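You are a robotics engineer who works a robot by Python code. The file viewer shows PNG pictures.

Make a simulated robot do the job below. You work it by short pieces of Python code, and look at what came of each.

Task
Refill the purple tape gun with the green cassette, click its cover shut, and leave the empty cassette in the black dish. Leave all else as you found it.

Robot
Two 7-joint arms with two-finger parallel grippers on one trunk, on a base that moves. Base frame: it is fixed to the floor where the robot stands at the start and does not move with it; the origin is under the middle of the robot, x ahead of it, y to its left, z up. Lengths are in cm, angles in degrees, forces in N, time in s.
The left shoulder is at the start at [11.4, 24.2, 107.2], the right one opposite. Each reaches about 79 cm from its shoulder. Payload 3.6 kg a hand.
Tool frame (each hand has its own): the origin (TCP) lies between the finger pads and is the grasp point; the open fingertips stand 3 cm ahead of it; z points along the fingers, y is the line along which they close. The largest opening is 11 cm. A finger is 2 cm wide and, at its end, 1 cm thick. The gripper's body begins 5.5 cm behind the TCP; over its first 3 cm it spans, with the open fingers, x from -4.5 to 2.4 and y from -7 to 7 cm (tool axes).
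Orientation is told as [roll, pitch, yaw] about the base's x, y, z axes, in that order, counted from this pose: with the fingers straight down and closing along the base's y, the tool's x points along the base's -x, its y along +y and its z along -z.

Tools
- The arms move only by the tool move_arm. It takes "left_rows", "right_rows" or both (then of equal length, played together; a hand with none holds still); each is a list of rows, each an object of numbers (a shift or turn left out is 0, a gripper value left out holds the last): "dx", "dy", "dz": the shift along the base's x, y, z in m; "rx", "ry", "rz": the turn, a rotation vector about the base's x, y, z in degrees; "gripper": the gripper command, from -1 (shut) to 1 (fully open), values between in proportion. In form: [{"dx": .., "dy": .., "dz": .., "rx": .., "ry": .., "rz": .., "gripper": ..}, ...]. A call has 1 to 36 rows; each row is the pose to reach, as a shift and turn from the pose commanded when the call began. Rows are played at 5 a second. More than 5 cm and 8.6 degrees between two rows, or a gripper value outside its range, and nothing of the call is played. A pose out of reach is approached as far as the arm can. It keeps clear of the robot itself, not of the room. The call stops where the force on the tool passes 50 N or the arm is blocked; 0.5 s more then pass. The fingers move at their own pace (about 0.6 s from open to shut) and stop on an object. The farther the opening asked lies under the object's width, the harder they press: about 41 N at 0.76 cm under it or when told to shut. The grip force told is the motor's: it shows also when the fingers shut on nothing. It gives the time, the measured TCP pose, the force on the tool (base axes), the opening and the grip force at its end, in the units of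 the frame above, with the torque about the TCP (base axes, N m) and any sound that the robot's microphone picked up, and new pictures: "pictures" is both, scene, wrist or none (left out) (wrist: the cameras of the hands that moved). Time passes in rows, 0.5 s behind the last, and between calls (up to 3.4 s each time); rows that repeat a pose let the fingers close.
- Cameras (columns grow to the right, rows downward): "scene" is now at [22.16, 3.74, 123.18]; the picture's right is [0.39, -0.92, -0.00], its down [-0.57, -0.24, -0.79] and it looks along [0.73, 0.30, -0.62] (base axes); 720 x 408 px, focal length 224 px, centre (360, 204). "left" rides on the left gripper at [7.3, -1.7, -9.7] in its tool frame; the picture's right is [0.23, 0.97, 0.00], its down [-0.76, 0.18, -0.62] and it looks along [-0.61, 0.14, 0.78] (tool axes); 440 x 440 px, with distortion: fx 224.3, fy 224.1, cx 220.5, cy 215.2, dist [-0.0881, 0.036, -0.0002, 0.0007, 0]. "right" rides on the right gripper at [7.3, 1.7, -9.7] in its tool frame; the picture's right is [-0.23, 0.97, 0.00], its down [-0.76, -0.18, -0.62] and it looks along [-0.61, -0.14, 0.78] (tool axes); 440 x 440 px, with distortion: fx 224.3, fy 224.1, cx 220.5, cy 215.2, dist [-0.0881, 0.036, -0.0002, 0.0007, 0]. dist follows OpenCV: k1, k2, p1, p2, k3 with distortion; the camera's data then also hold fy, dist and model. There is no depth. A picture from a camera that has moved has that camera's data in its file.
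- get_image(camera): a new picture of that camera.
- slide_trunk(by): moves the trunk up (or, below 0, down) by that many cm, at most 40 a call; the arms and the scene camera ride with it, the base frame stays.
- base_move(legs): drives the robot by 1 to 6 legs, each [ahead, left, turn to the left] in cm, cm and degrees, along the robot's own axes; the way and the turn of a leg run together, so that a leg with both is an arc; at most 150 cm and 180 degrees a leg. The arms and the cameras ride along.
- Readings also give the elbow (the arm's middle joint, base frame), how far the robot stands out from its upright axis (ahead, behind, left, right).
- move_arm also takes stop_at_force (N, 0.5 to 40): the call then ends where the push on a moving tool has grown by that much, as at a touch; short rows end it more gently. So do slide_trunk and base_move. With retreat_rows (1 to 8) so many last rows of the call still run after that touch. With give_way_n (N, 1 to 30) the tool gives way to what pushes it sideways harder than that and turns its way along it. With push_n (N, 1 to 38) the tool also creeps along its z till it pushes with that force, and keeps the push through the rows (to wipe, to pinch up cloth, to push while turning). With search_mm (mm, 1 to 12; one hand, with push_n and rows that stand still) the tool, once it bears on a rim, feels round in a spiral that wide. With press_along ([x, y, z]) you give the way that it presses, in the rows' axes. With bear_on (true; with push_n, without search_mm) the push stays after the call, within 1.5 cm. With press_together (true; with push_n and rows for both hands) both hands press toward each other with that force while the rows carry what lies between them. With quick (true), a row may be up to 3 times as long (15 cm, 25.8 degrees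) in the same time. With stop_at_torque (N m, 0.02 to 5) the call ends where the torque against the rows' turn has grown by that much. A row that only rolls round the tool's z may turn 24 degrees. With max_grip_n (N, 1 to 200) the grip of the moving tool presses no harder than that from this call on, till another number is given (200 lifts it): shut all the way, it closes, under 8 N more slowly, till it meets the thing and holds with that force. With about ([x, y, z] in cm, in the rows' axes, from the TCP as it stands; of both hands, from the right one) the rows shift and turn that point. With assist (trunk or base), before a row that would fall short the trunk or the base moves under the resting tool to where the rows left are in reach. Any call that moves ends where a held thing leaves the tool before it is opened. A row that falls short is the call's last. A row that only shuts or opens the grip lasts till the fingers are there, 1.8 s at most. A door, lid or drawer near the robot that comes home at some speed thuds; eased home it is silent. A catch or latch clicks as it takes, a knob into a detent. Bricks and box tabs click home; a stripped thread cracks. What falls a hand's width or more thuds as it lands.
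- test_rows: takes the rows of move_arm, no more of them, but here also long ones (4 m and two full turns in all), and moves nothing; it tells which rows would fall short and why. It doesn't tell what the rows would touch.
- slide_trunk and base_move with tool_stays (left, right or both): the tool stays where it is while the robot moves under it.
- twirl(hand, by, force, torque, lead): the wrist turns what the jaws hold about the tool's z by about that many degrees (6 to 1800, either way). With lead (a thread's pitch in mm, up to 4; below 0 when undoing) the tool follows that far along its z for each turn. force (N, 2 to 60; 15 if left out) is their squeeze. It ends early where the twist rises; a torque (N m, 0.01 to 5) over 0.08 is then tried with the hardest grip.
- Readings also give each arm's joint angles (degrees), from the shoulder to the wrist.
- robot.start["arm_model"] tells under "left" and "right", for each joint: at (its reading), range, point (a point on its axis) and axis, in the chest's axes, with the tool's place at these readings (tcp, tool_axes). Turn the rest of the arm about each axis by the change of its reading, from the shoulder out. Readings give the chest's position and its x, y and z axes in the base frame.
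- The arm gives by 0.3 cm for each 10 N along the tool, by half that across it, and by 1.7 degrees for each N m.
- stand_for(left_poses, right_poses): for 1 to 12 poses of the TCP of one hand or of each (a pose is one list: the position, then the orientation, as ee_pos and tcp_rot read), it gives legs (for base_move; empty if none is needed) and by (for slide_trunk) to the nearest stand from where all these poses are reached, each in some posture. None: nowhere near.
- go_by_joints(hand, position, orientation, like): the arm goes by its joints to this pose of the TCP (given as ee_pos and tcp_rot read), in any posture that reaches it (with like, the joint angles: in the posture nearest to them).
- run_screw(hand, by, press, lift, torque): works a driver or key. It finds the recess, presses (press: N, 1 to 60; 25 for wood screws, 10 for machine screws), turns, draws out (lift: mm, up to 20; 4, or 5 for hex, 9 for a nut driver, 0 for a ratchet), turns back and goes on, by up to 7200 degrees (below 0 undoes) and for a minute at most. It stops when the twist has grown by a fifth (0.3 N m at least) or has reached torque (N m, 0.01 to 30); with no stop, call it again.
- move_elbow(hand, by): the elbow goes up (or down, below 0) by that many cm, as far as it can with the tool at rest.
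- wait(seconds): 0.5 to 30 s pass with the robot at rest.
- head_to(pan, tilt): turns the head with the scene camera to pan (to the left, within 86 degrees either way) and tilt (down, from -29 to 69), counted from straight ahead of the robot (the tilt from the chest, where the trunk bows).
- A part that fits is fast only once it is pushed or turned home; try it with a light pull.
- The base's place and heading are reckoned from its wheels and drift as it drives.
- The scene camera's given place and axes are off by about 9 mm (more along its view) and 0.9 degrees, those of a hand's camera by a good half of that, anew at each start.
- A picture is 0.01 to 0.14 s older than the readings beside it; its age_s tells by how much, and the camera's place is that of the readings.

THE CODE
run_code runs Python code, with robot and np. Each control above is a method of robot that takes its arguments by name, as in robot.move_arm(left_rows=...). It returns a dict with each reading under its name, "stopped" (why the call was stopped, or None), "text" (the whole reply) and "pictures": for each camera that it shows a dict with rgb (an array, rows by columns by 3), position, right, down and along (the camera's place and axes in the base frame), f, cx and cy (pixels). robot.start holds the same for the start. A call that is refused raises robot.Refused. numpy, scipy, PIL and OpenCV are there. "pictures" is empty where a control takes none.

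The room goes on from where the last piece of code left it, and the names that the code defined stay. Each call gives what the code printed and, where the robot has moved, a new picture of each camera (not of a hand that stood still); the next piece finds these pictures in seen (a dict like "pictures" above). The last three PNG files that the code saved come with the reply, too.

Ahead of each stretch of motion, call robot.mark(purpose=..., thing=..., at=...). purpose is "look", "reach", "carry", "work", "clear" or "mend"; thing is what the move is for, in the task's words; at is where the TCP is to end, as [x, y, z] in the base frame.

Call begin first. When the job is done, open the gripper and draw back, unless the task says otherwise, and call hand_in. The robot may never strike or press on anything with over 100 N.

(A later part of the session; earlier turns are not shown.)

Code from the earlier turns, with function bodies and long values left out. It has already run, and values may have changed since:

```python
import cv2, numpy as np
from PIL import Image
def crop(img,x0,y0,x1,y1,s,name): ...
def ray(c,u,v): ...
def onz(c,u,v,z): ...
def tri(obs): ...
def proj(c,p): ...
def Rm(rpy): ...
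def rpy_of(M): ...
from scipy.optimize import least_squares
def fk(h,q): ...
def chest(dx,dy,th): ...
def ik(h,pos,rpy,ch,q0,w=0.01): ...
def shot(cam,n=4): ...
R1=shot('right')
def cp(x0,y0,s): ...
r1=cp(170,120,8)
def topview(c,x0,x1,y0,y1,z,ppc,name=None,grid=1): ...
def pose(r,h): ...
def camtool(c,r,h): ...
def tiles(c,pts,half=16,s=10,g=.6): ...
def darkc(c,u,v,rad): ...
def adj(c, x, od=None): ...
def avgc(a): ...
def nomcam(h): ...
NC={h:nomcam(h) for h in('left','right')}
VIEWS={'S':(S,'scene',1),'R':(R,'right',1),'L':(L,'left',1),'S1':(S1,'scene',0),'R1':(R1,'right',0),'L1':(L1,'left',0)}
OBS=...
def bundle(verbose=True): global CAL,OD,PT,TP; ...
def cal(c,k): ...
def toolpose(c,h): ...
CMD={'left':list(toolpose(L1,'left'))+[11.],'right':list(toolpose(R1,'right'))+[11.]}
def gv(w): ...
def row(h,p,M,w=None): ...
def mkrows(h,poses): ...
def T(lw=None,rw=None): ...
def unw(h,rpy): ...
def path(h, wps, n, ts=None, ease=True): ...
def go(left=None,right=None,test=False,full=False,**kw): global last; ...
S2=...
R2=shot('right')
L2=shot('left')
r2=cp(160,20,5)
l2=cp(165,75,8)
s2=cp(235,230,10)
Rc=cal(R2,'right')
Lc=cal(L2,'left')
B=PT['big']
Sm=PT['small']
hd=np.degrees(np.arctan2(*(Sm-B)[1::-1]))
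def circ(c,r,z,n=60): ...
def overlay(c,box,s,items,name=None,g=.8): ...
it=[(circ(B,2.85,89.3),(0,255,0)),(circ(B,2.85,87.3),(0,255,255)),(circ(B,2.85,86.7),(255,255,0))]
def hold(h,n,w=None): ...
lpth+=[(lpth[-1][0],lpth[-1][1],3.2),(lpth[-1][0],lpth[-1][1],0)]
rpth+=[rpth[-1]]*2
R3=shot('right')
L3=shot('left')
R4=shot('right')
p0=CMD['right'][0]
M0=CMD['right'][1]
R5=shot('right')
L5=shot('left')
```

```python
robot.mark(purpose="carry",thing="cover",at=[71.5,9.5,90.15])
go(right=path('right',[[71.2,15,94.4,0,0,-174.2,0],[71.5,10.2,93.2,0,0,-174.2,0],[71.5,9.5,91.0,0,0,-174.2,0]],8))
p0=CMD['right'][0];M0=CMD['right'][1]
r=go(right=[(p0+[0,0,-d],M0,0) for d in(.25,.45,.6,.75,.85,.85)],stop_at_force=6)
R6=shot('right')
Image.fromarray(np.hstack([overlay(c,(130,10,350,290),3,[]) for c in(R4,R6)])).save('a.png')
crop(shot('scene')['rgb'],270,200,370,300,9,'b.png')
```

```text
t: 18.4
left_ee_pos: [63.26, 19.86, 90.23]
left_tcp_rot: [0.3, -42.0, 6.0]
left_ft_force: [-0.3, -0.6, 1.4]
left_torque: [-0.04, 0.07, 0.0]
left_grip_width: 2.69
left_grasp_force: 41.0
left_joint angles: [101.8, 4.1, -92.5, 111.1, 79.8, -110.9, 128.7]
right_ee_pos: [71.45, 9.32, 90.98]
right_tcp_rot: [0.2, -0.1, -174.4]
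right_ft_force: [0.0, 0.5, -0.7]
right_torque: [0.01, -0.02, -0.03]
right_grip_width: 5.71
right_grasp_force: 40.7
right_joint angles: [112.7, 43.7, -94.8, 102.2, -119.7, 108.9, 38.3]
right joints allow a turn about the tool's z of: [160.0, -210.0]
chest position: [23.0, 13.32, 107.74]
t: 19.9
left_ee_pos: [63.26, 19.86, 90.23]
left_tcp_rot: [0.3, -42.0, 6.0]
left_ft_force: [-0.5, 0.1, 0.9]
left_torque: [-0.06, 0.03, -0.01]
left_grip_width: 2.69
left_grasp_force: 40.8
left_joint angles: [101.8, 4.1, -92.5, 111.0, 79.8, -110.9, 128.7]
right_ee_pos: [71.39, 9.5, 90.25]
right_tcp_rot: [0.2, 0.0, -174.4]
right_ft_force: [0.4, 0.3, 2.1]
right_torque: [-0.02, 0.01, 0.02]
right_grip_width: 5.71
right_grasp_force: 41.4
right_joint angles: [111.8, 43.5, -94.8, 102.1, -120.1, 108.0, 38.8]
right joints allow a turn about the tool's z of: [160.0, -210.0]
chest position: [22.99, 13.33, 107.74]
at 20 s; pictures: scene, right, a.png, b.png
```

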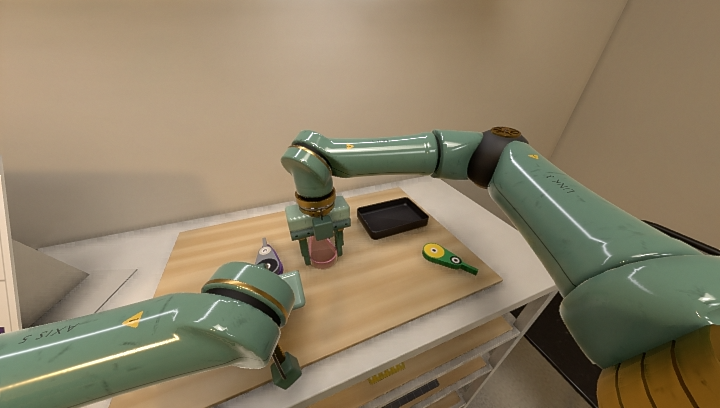

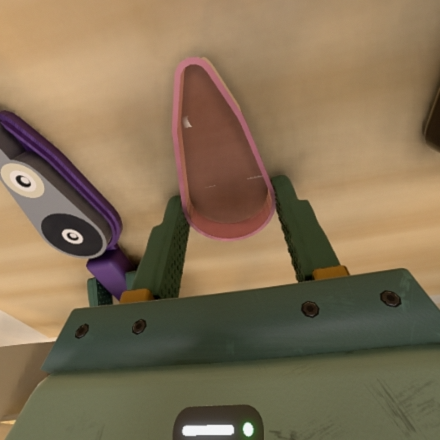

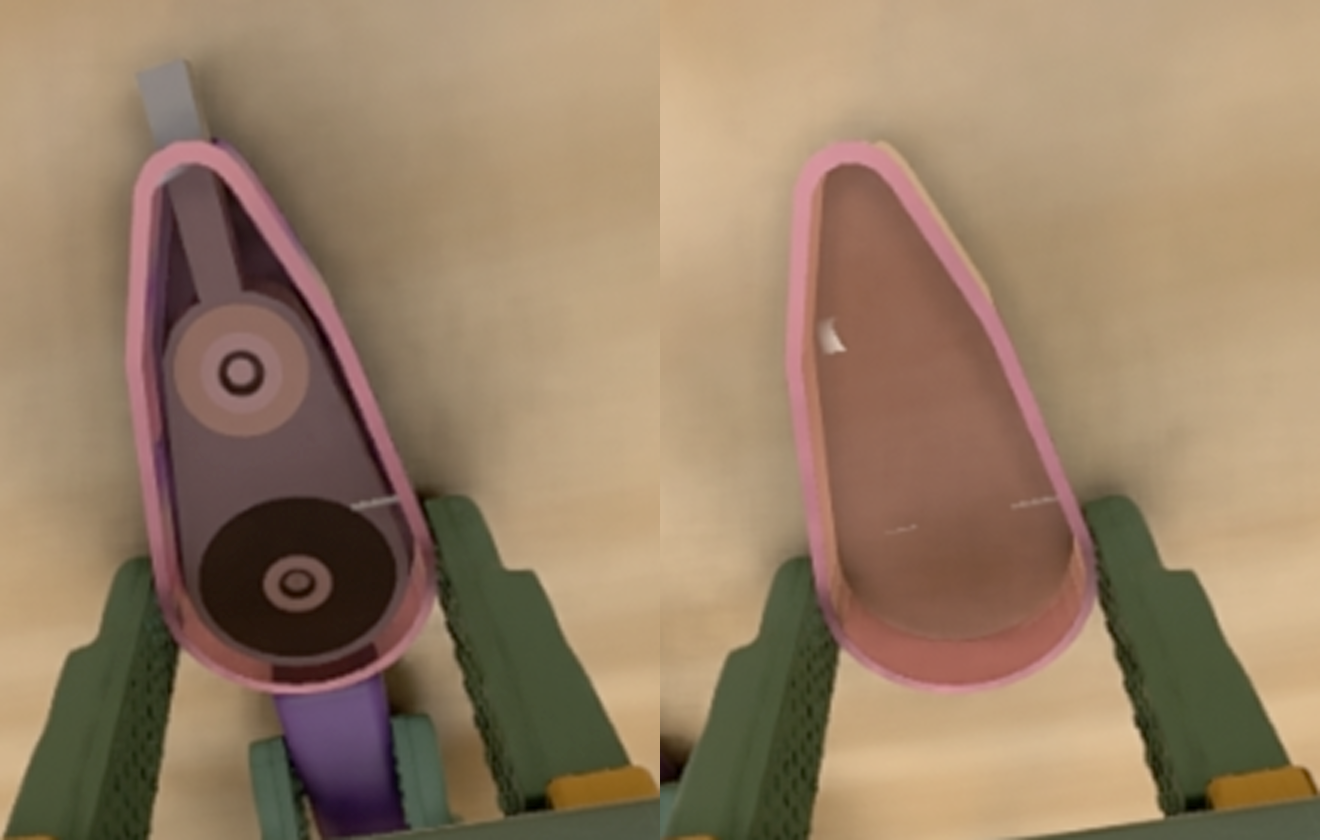

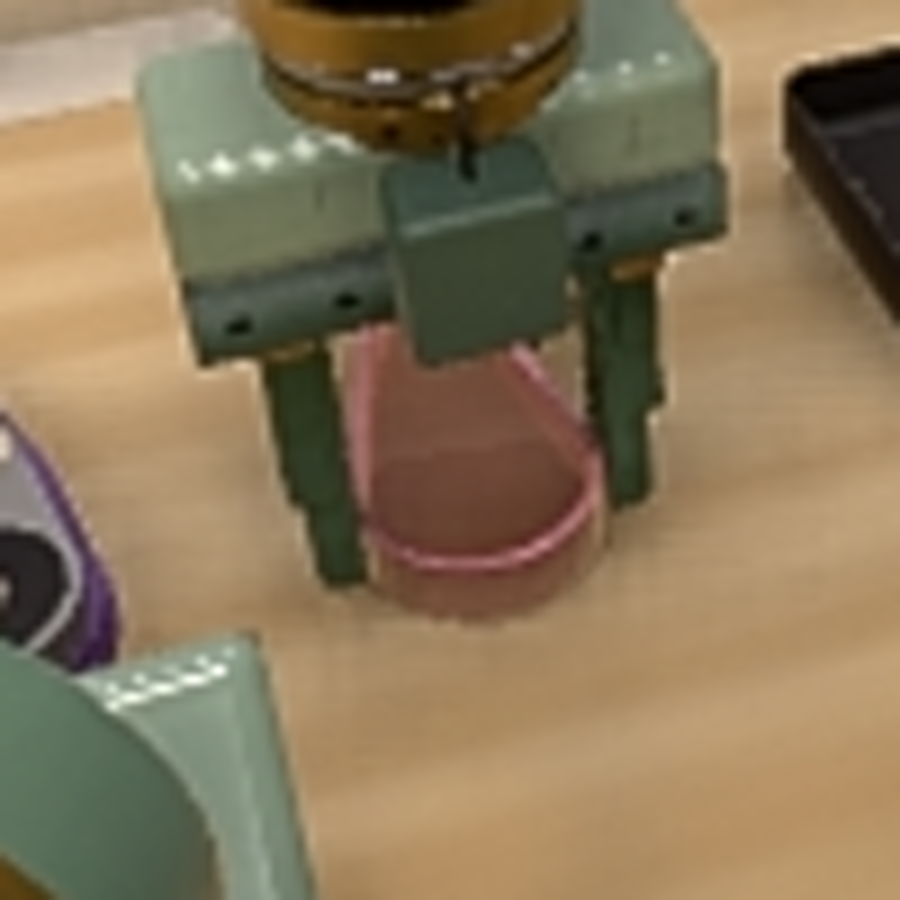

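```python
Rc=cal(R6,'right')
it=[(circ(B,2.3,88.76),(0,255,0)),(circ(B,2.3,87.5),(0,255,255)),(circ(B,2.8,87.5),(255,255,0))]
Image.fromarray(np.hstack([overlay(Rc,(0,95,150,310),5,[],g=.6),overlay(Rc,(0,95,150,310),5,it,g=.6)])).save('a.png')
crop(S2['rgb'],345,185,490,285,8,'b.png')
Sc=cal(S2,'scene')
topview(Sc,54,90,-26,4,88.6,25,'c.png',grid=2);
```

```text
at 20 s; pictures: a.png, b.png, c.png
```

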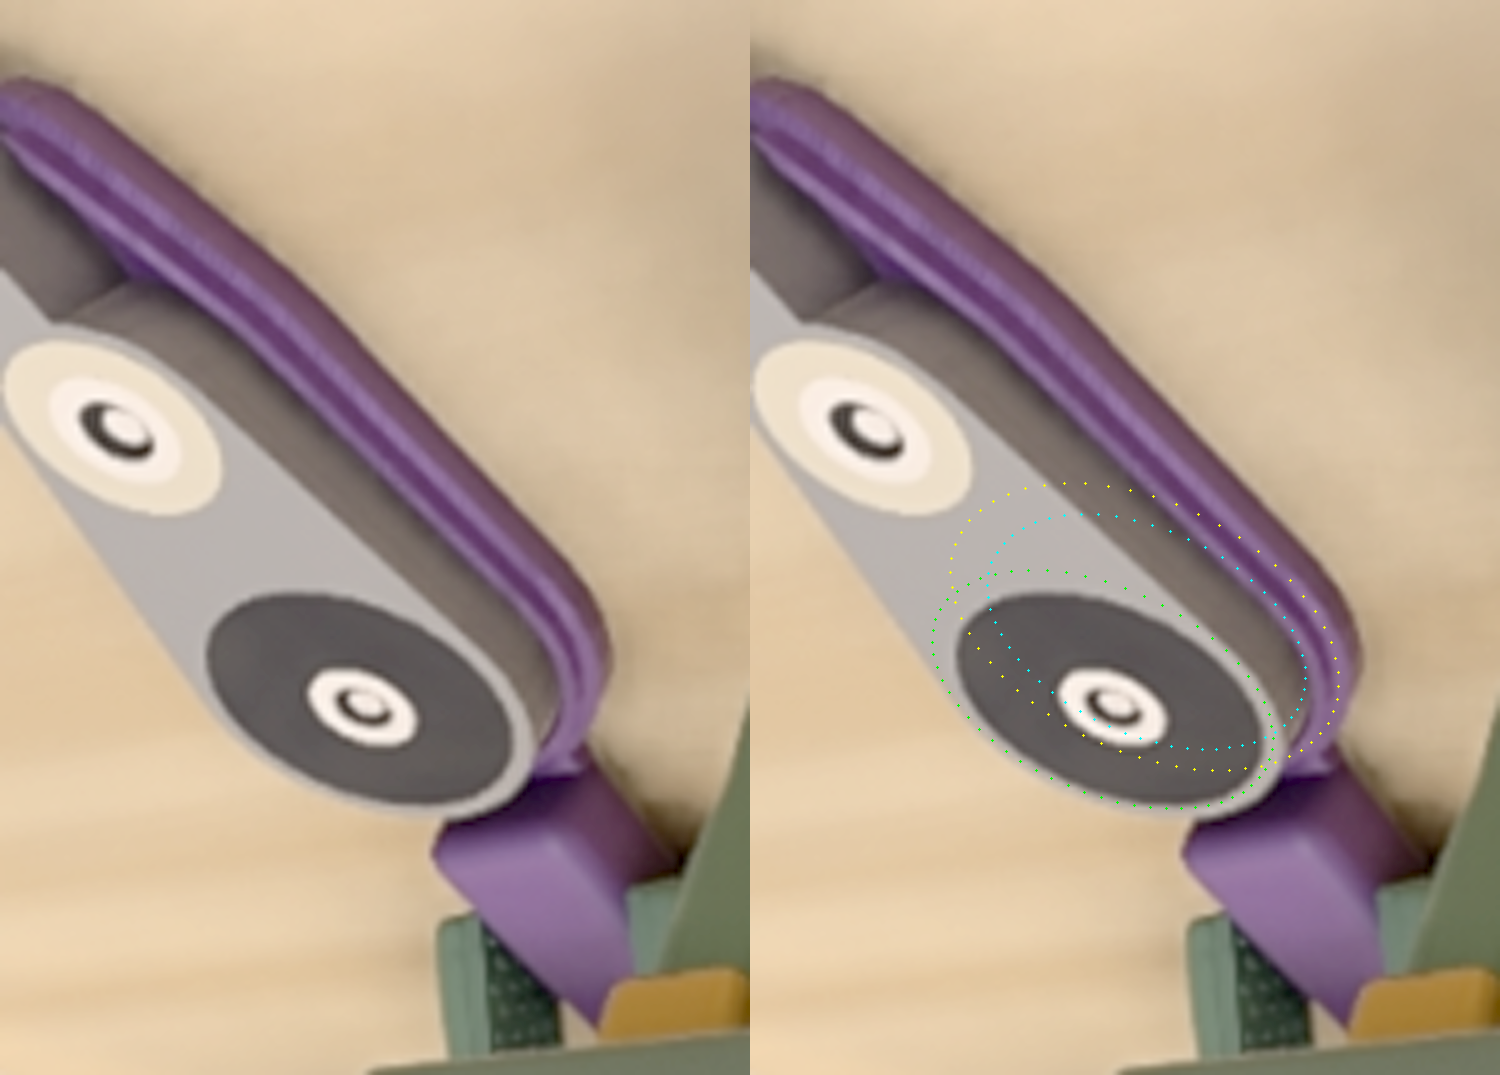

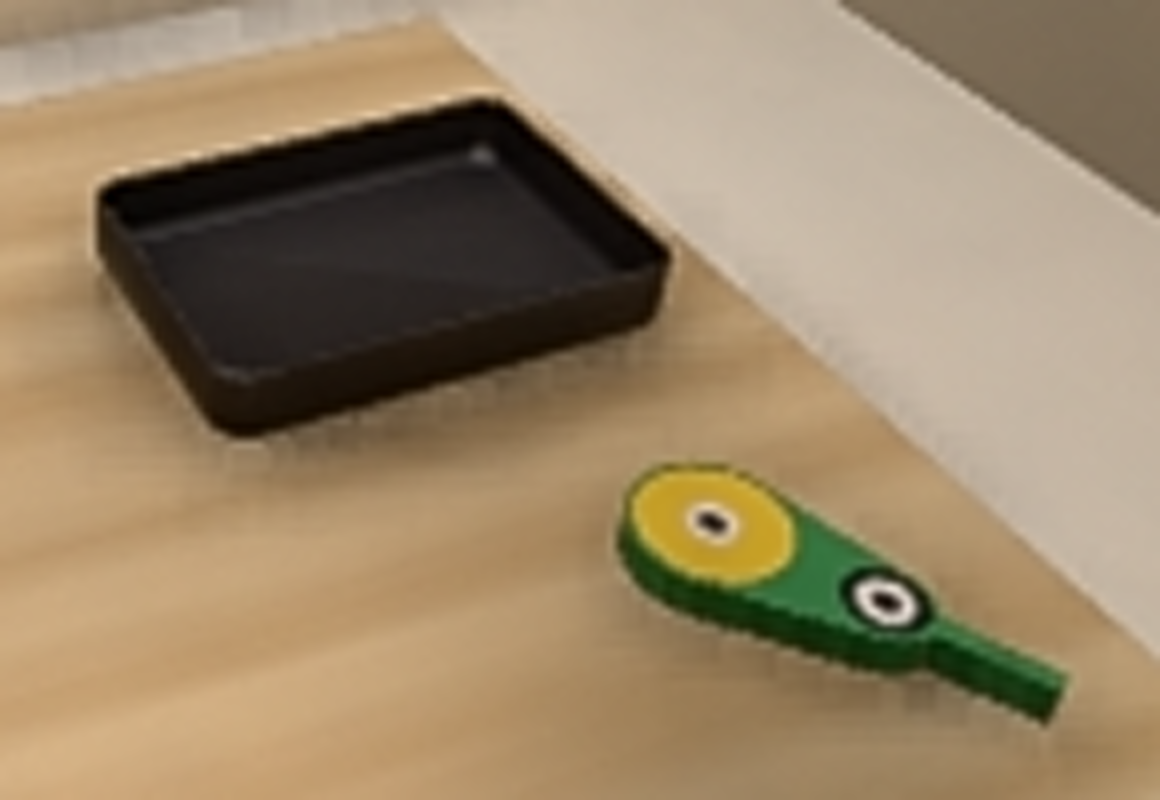

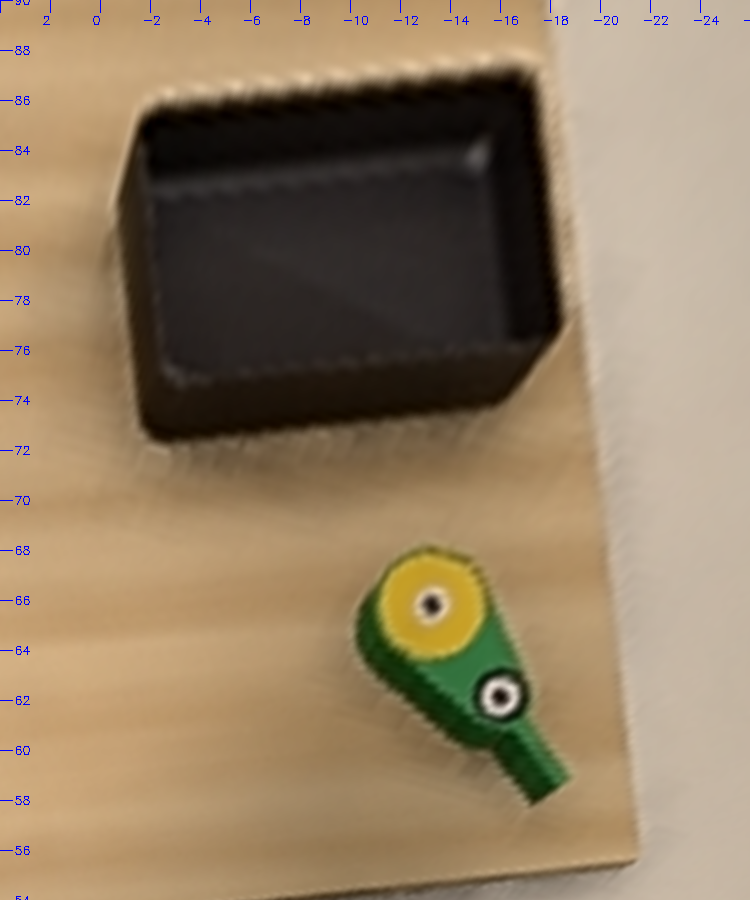

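```python
PARK=[71.5,9.5,90.15,0,0,-174.2]
robot.mark(purpose="reach",thing="empty cassette",at=[70.7,20.76,91.0])
op=hold('right',1,6.2)+hold('right',1,7.2);CMD['right'][2]=7.2
go(right=op+path('right',[[71.5,9.5,92.6,0,0,-174.2,7.2],[71.1,15,94.2,0,0,-174.2,7],[70.7,20.76,93.2,0,0,-174.2,6.4],[70.7,20.76,90.95,0,0,-174.2,6.4]],13,ts=[.22,.48,.76,1]))
R7=shot('right')
TC=adj(NC['right'],CAL['right'])
def intool(c):
    d=dict(TC);d['rgb']=c['rgb'];return d
def ttop(c,z,name=None): return topview(intool(c),-5,10.5,-4.5,4.5,z,60,name)
Image.fromarray(np.hstack([ttop(R4,2.1),ttop(R7,2.25)])).save('a.png')
print(toolpose(R7,'right')[0])
```

```text
t: 23.7
left_ee_pos: [63.27, 19.86, 90.23]
left_tcp_rot: [0.3, -42.0, 6.0]
left_ft_force: [-0.1, 0.0, 1.0]
left_torque: [-0.05, 0.05, -0.01]
left_grip_width: 2.69
left_grasp_force: 41.2
left_joint angles: [101.8, 4.1, -92.5, 111.1, 79.8, -110.9, 128.7]
right_ee_pos: [70.81, 20.85, 90.94]
right_tcp_rot: [0.2, -0.4, -174.4]
right_ft_force: [-0.2, 0.6, 0.2]
right_torque: [-0.02, 0.04, 0.01]
right_grip_width: 6.3
right_grasp_force: 0.1
right_joint angles: [111.2, 23.6, -93.3, 86.5, -119.4, 109.0, 42.7]
right joints allow a turn about the tool's z of: [150.0, -220.0]
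chest position: [23.0, 13.33, 107.74]
[70.794 20.748 91.122]
at 24 s; pictures: scene, right, a.png
```

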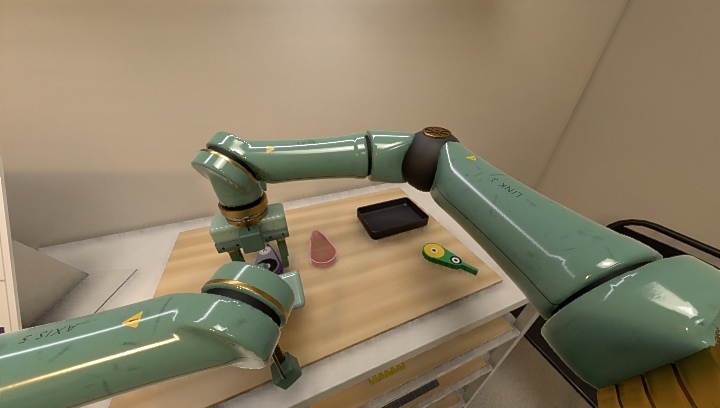

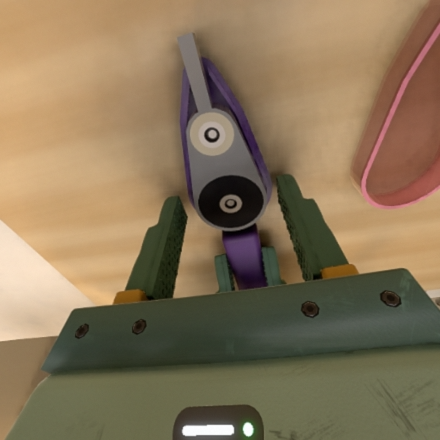

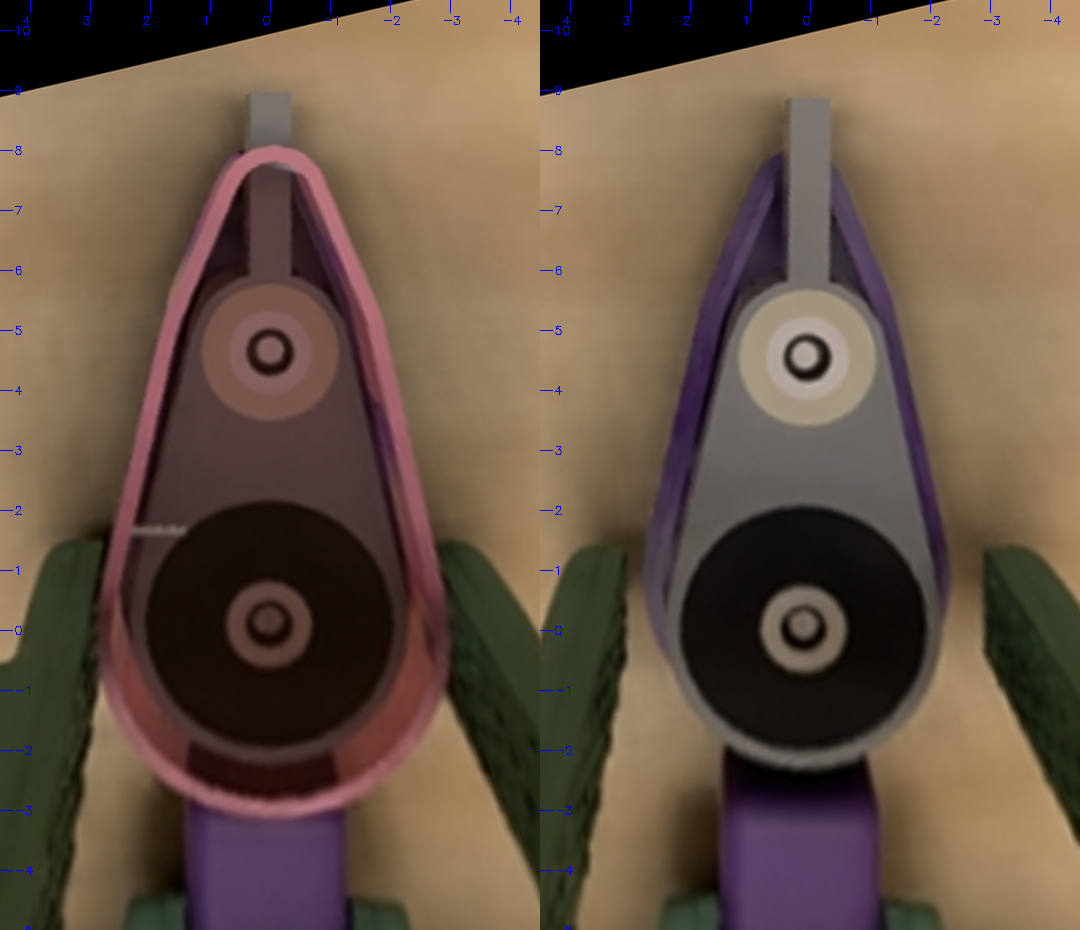

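```python
robot.mark(purpose="work",thing="empty cassette",at=[70.7,20.76,94.5])
go(right=hold('right',1,5.0)+hold('right',1,0))
R8=shot('right')
p0=CMD['right'][0];M0=CMD['right'][1]
r=go(right=[(p0+[0,0,d],M0,0) for d in(.2,.55,1.0,1.5,2.0,2.5,3.0,3.5)],stop_at_force=25)
R9=shot('right');L9=shot('left')
Image.fromarray(np.hstack([ttop(R8,2.25),ttop(R9,2.25)])).save('a.png')
crop(L9['rgb'],135,90,295,280,5,'b.png')
```

```text
t: 25.3
left_ee_pos: [63.27, 19.88, 90.22]
left_tcp_rot: [0.3, -42.2, 6.2]
left_ft_force: [0.3, 0.8, 0.6]
left_mean force: [-0.13, 0.18, 1.01]
left_torque: [-0.07, 0.01, 0.05]
left_grip_width: 2.69
left_grasp_force: 40.9
left_joint angles: [101.8, 4.2, -92.5, 111.1, 79.7, -110.9, 128.8]
right_ee_pos: [70.86, 20.93, 91.05]
right_tcp_rot: [0.3, -0.3, -174.3]
right_ft_force: [-0.7, -0.9, 0.6]
right_mean force: [-0.04, -0.18, 0.69]
right_torque: [-0.03, 0.02, 0.0]
right_grip_width: 4.47
right_grasp_force: 40.7
right_joint angles: [111.2, 23.5, -93.3, 86.2, -119.3, 109.0, 42.5]
right joints allow a turn about the tool's z of: [150.0, -220.0]
chest position: [22.99, 13.33, 107.74]
t: 27.4
left_ee_pos: [63.27, 19.86, 90.22]
left_tcp_rot: [0.2, -42.2, 6.0]
left_ft_force: [0.5, 0.8, 1.2]
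left_torque: [-0.07, -0.01, 0.0]
left_grip_width: 2.69
left_grasp_force: 41.2
left_joint angles: [101.8, 4.1, -92.5, 111.1, 79.7, -110.9, 128.8]
right_ee_pos: [70.58, 20.8, 94.53]
right_tcp_rot: [0.3, -0.3, -174.3]
right_ft_force: [0.3, -0.5, 0.4]
right_torque: [-0.02, -0.03, 0.02]
right_grip_width: 4.47
right_grasp_force: 40.6
right_joint angles: [115.3, 23.3, -92.8, 85.7, -117.5, 112.5, 40.6]
right joints allow a turn about the tool's z of: [150.0, -210.0]
chest position: [23.0, 13.33, 107.74]
at 27 s; pictures: scene, right, a.png, b.png
```

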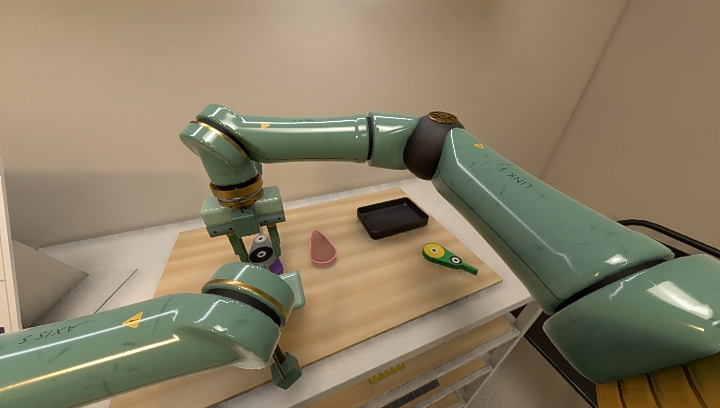

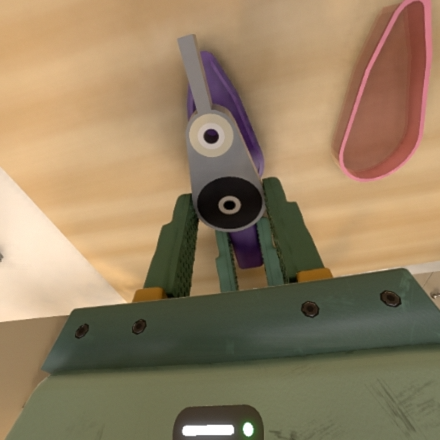

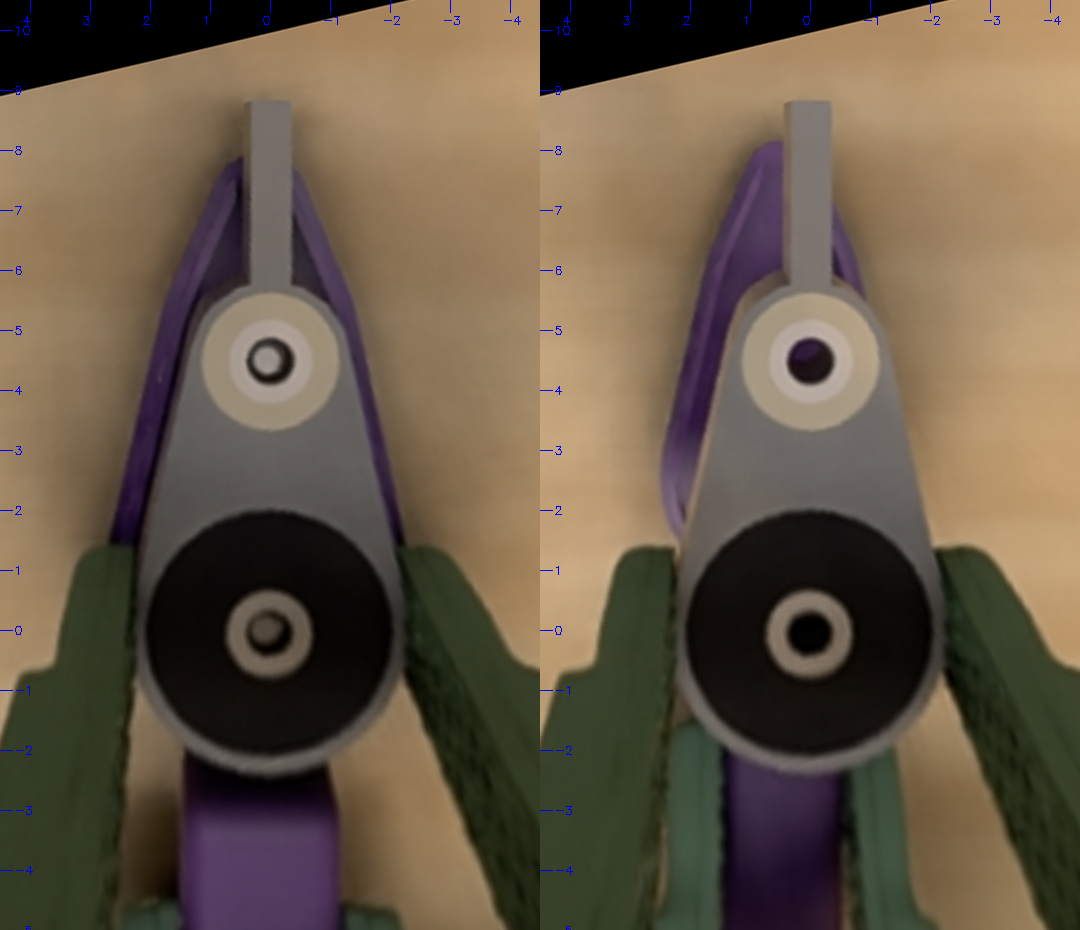

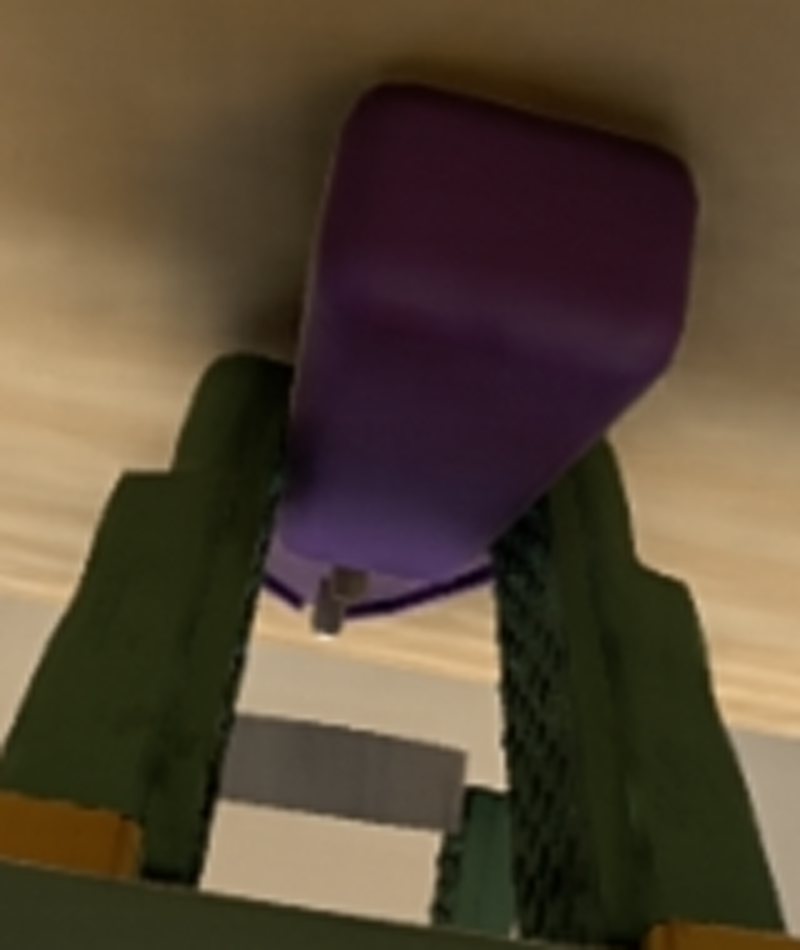

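```python
robot.mark(purpose="carry",thing="empty cassette",at=[80.4,-6.4,90.7])
pth=path('right',[[73.5,12,96,0,0,-202,0],[78.5,-1.5,96,0,0,-246,0],[80.4,-6.4,94,0,0,-264,0]],14)
t=go(right=pth,test=True)
if 'every row' in t: go(right=pth)
R10=shot('right')
Image.fromarray(np.hstack([topview(cal(R10,'right'),70,90,-21,2,88.9,30,grid=2),topview(cal(S2,'scene'),70,90,-21,2,88.9,30,grid=2)])).save('a.png')
```

```text
right_rows 14 2.435663837064209 7.156344992507265
every row is in reach
t: 30.7
left_ee_pos: [63.27, 19.85, 90.22]
left_tcp_rot: [0.2, -42.2, 6.0]
left_ft_force: [-0.5, -0.3, 1.2]
left_torque: [-0.02, 0.01, 0.01]
left_grip_width: 2.69
left_grasp_force: 41.1
left_joint angles: [101.8, 4.1, -92.6, 111.1, 79.7, -110.9, 128.8]
right_ee_pos: [80.25, -6.39, 94.01]
right_tcp_rot: [-0.2, 0.1, 95.7]
right_ft_force: [-0.2, 0.0, -0.4]
right_torque: [0.04, 0.0, 0.02]
right_grip_width: 4.47
right_grasp_force: 40.8
right_joint angles: [112.8, 59.8, -89.9, 87.9, -126.9, 119.0, 92.8]
right joints allow a turn about the tool's z of: [100.0, -270.0]
chest position: [23.0, 13.31, 107.74]
at 31 s; pictures: scene, right, a.png
```

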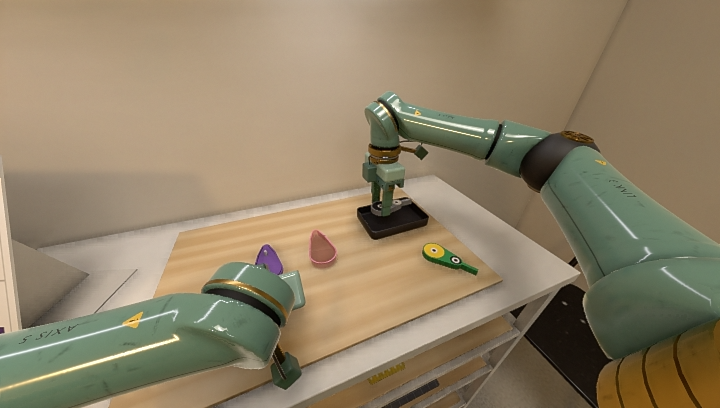

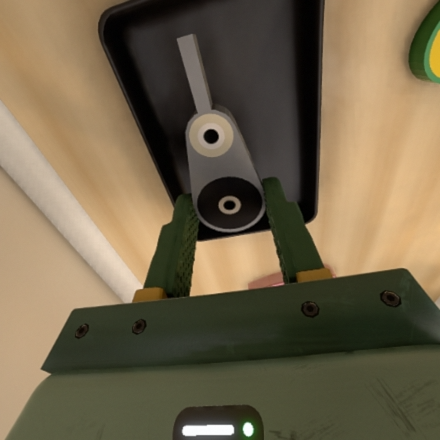

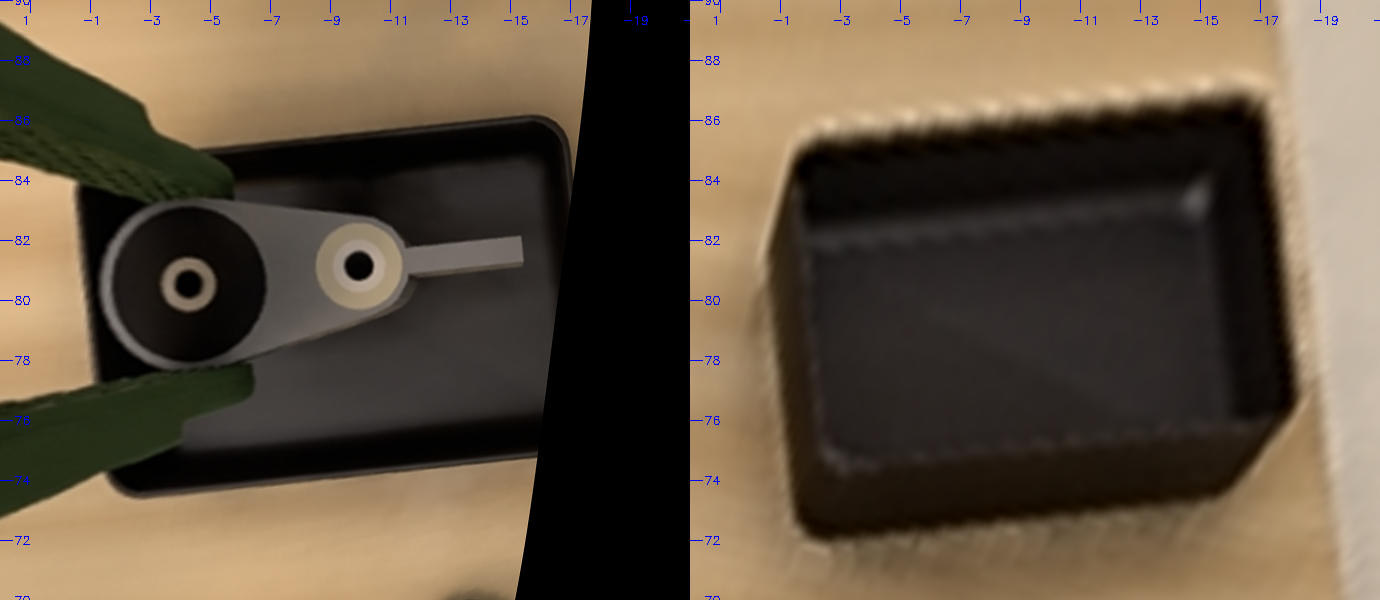

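```python
robot.mark(purpose="carry",thing="empty cassette",at=[79.6,-5.9,90.7])
M0=CMD['right'][1]
ps=[[80.3,-6.35,93.55],[80.1,-6.2,93.1],[79.9,-6.1,92.65],[79.7,-6,92.2],[79.6,-5.9,91.75]]+[[79.6,-5.9,z] for z in(91.4,91.15,90.95,90.8,90.7,90.6,90.55)]
r=go(right=[(np.array(p),M0,0) for p in ps],stop_at_force=4)
```

```text
t: 33.2
left_ee_pos: [63.26, 19.85, 90.22]
left_tcp_rot: [0.2, -42.2, 6.0]
left_ft_force: [0.0, -0.3, 1.3]
left_torque: [-0.03, -0.03, 0.01]
left_grip_width: 2.69
left_grasp_force: 41.5
left_joint angles: [101.8, 4.1, -92.6, 111.1, 79.7, -110.9, 128.8]
right_ee_pos: [79.65, -5.97, 90.76]
right_tcp_rot: [-0.5, -0.2, 95.9]
right_ft_force: [0.5, -0.7, 4.2]
right_torque: [0.05, -0.1, -0.02]
right_grip_width: 4.47
right_grasp_force: 41.1
right_joint angles: [107.6, 60.7, -88.6, 91.1, -126.6, 114.0, 97.5]
right joints allow a turn about the tool's z of: [90.0, -270.0]
chest position: [22.98, 13.31, 107.75]
at 33 s; pictures: scene, right
```

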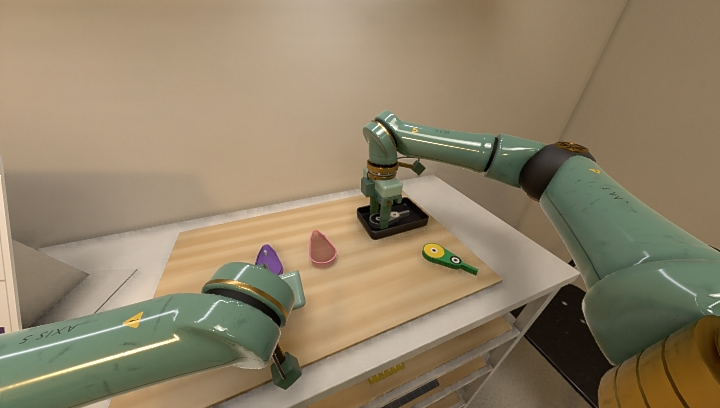

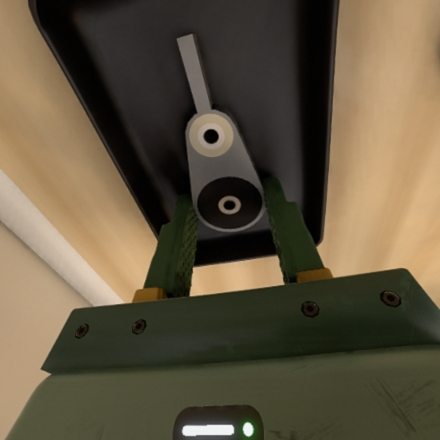

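```python
c=cal(S2,'scene');q=cp(345,185,8)
gb=onz(c,*q(713,522),88.2);gs=onz(c,*q(886,601),88.2);print(gb,gs,np.degrees(np.arctan2(*(gs-gb)[1::-1])))
robot.mark(purpose="reach",thing="green cassette",at=[66.0,-13.5,90.45])
op=hold('right',1,5.0)+hold('right',1,5.8);CMD['right'][2]=5.8
pth=op+path('right',[[79.6,-5.9,93.4,0,0,-264,5.8],[73,-9.7,95.5,0,0,-294,6.3],[66.0,-13.5,93.0,0,0,-323.7,6.8]],13,ts=[.22,.6,1])
t=go(right=pth,test=True)
if 'every row' in t: go(right=pth)
R11=shot('right')
Image.fromarray(np.hstack([ttop(R8,2.25),ttop(R11,4.85)])).save('a.png')
```

```text
[ 66.151 -13.587  88.2  ] [ 62.445 -16.347  88.2  ] -143.33370724933616
right_rows 15 2.2874959818615697 8.827303254556385
every row is in reach
Traceback (most recent call last):
  File "code26", line 8, in <module>
    if 'every row' in t: go(right=pth)
                         ~~^^^^^^^^^^^
  File "code15", line 27, in go
    r=robot.move_arm(**kw);last=r
Refused: row 8 steps farther than a row can; nothing moved
at 33 s; pictures: scene
```

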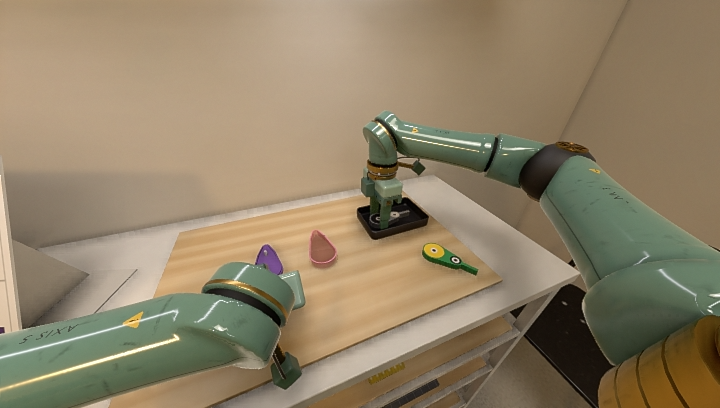

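```python
robot.mark(purpose="reach",thing="green cassette",at=[66.0,-13.5,90.45])
pth=op+path('right',[[79.6,-5.9,93.4,0,0,-264,5.8],[73,-9.7,95.5,0,0,-294,6.3],[66.0,-13.5,93.0,0,0,-323.5,6.8]],15,ts=[.2,.6,1])
go(right=pth)
R11=shot('right')
Image.fromarray(np.hstack([ttop(R8,2.25),ttop(R11,4.85)])).save('a.png')
```

```text
t: 37.4
left_ee_pos: [63.27, 19.85, 90.22]
left_tcp_rot: [0.4, -42.0, 6.0]
left_ft_force: [-0.7, 0.3, 0.7]
left_torque: [-0.06, 0.0, 0.01]
left_grip_width: 2.69
left_grasp_force: 40.8
left_joint angles: [101.8, 4.1, -92.6, 111.1, 79.7, -110.9, 128.8]
right_ee_pos: [66.08, -13.48, 92.83]
right_tcp_rot: [0.1, -0.2, 36.5]
right_ft_force: [0.0, 0.2, 0.0]
right_torque: [-0.01, 0.02, 0.04]
right_grip_width: 6.71
right_grasp_force: 0.0
right_joint angles: [104.7, 87.3, -79.8, 124.3, -125.9, 121.0, 160.1]
right joints allow a turn about the tool's z of: [10.0, -330.0]
chest position: [22.99, 13.31, 107.74]
at 37 s; pictures: scene, right, a.png
```

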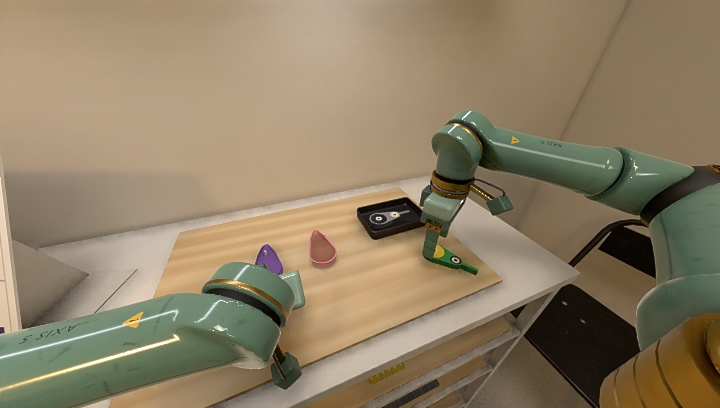

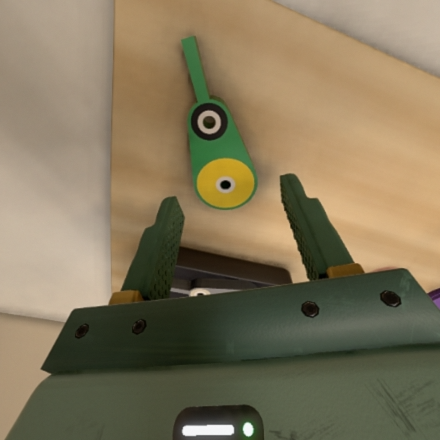

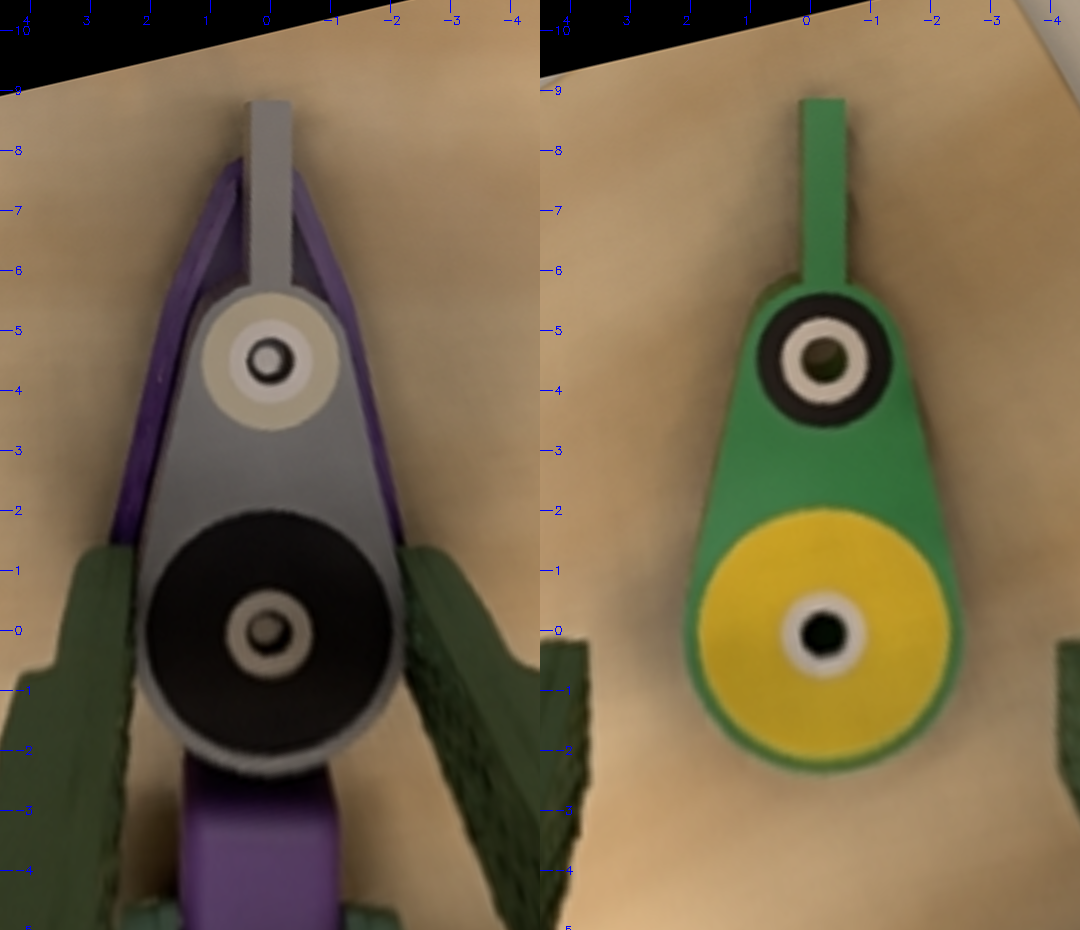

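```python
from scipy.ndimage import map_coordinates
def samp(c,pts):
    uv=proj(c,pts);return np.stack([map_coordinates(c['rgb'][...,k].astype(float),[uv[:,1],uv[:,0]],order=3) for k in range(3)],1)
def fitcirc(c,c0,r0,z,span=.17):
    c0=np.array(c0,float)
    for it in range(3):
        a=np.linspace(0,2*np.pi,48,endpoint=False);rs=np.linspace(r0-span,r0+span,41)
        X=c0[0]+np.outer(np.cos(a),rs);Y=c0[1]+np.outer(np.sin(a),rs)
        v=samp(c,np.stack([X.ravel(),Y.ravel(),np.full(X.size,z)],1)).reshape(48,41,3)
        g=np.linalg.norm(np.gradient(v,axis=1),axis=2)**4;rr=(g*rs).sum(1)/g.sum(1)
        px=c0[0]+rr*np.cos(a);py=c0[1]+rr*np.sin(a)
        s=least_squares(lambda p:np.hypot(px-p[0],py-p[1])-p[2],[*c0,r0],loss='soft_l1',f_scale=.02);c0=s.x[:2];r0=s.x[2]
    return s.x
def hubs(c,z,b=(0,0),s=(4.55,0)):
    c=intool(c);A=fitcirc(c,b,.72,z);Bb=fitcirc(c,s,1.14,z,.12);d=Bb[:2]-A[:2]
    print('big',A,'small',Bb,'dist %.3f ang %.2f'%(np.linalg.norm(d),np.degrees(np.arctan2(d[1],d[0]))));return A,Bb
hubs(R7,2.25,(0,.1),(4.55,.05));hubs(R8,2.25,(-.05,0),(4.5,0));hubs(R9,2.25,(-.05,0),(4.5,0));A,Bb=hubs(R11,4.85,(-.07,-.24),(4.5,-.24))
p0,M0=CMD['right'][:2]
tgt=p0+M0@np.array([A[0]+.03,A[1],2.6]);print(tgt)
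robot.mark(purpose="reach",thing="green cassette",at=[float(x) for x in tgt])
go(right=path('right',[[*tgt,0,0,-323.5,6.0]],5)+[(tgt,M0,5.0),(tgt,M0,0)])
R12=shot('right');hubs(R12,2.25,(-.05,0),(4.5,0))
Image.fromarray(np.hstack([ttop(R8,2.25),ttop(R12,2.25)])).save('a.png')
```

```text
big [0.014 0.106 0.71 ] small [4.533 0.042 1.137] dist 4.519 ang -0.81
big [-0.067  0.01   0.712] small [ 4.471 -0.01   1.14 ] dist 4.538 ang -0.24
big [-0.068  0.009  0.712] small [ 4.471 -0.011  1.14 ] dist 4.539 ang -0.25
big [-0.076 -0.231  0.707] small [ 4.491 -0.241  1.13 ] dist 4.567 ang -0.12
[ 66.175 -13.659  90.4  ]
t: 39.8
left_ee_pos: [63.27, 19.85, 90.22]
left_tcp_rot: [0.4, -42.0, 6.0]
left_ft_force: [0.7, 0.9, 0.3]
left_mean force: [0.21, -0.06, 1.05]
left_torque: [-0.03, -0.02, 0.02]
left_grip_width: 2.69
left_grasp_force: 40.6
left_joint angles: [101.8, 4.1, -92.6, 111.1, 79.7, -110.9, 128.8]
right_ee_pos: [66.12, -13.61, 90.55]
right_tcp_rot: [0.1, -0.2, 36.5]
right_ft_force: [-0.4, -0.4, 1.5]
right_mean force: [0.0, 0.06, 0.73]
right_torque: [0.0, -0.01, -0.01]
right_grip_width: 4.5
right_grasp_force: 41.2
right_joint angles: [101.5, 87.9, -81.3, 124.5, -125.5, 115.2, 162.6]
right joints allow a turn about the tool's z of: [10.0, -330.0]
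chest position: [22.98, 13.31, 107.74]
big [ 0.08  -0.003  0.694] small [4.562 0.017 1.111] dist 4.482 ang 0.26
at 40 s; pictures: scene, right, a.png
```

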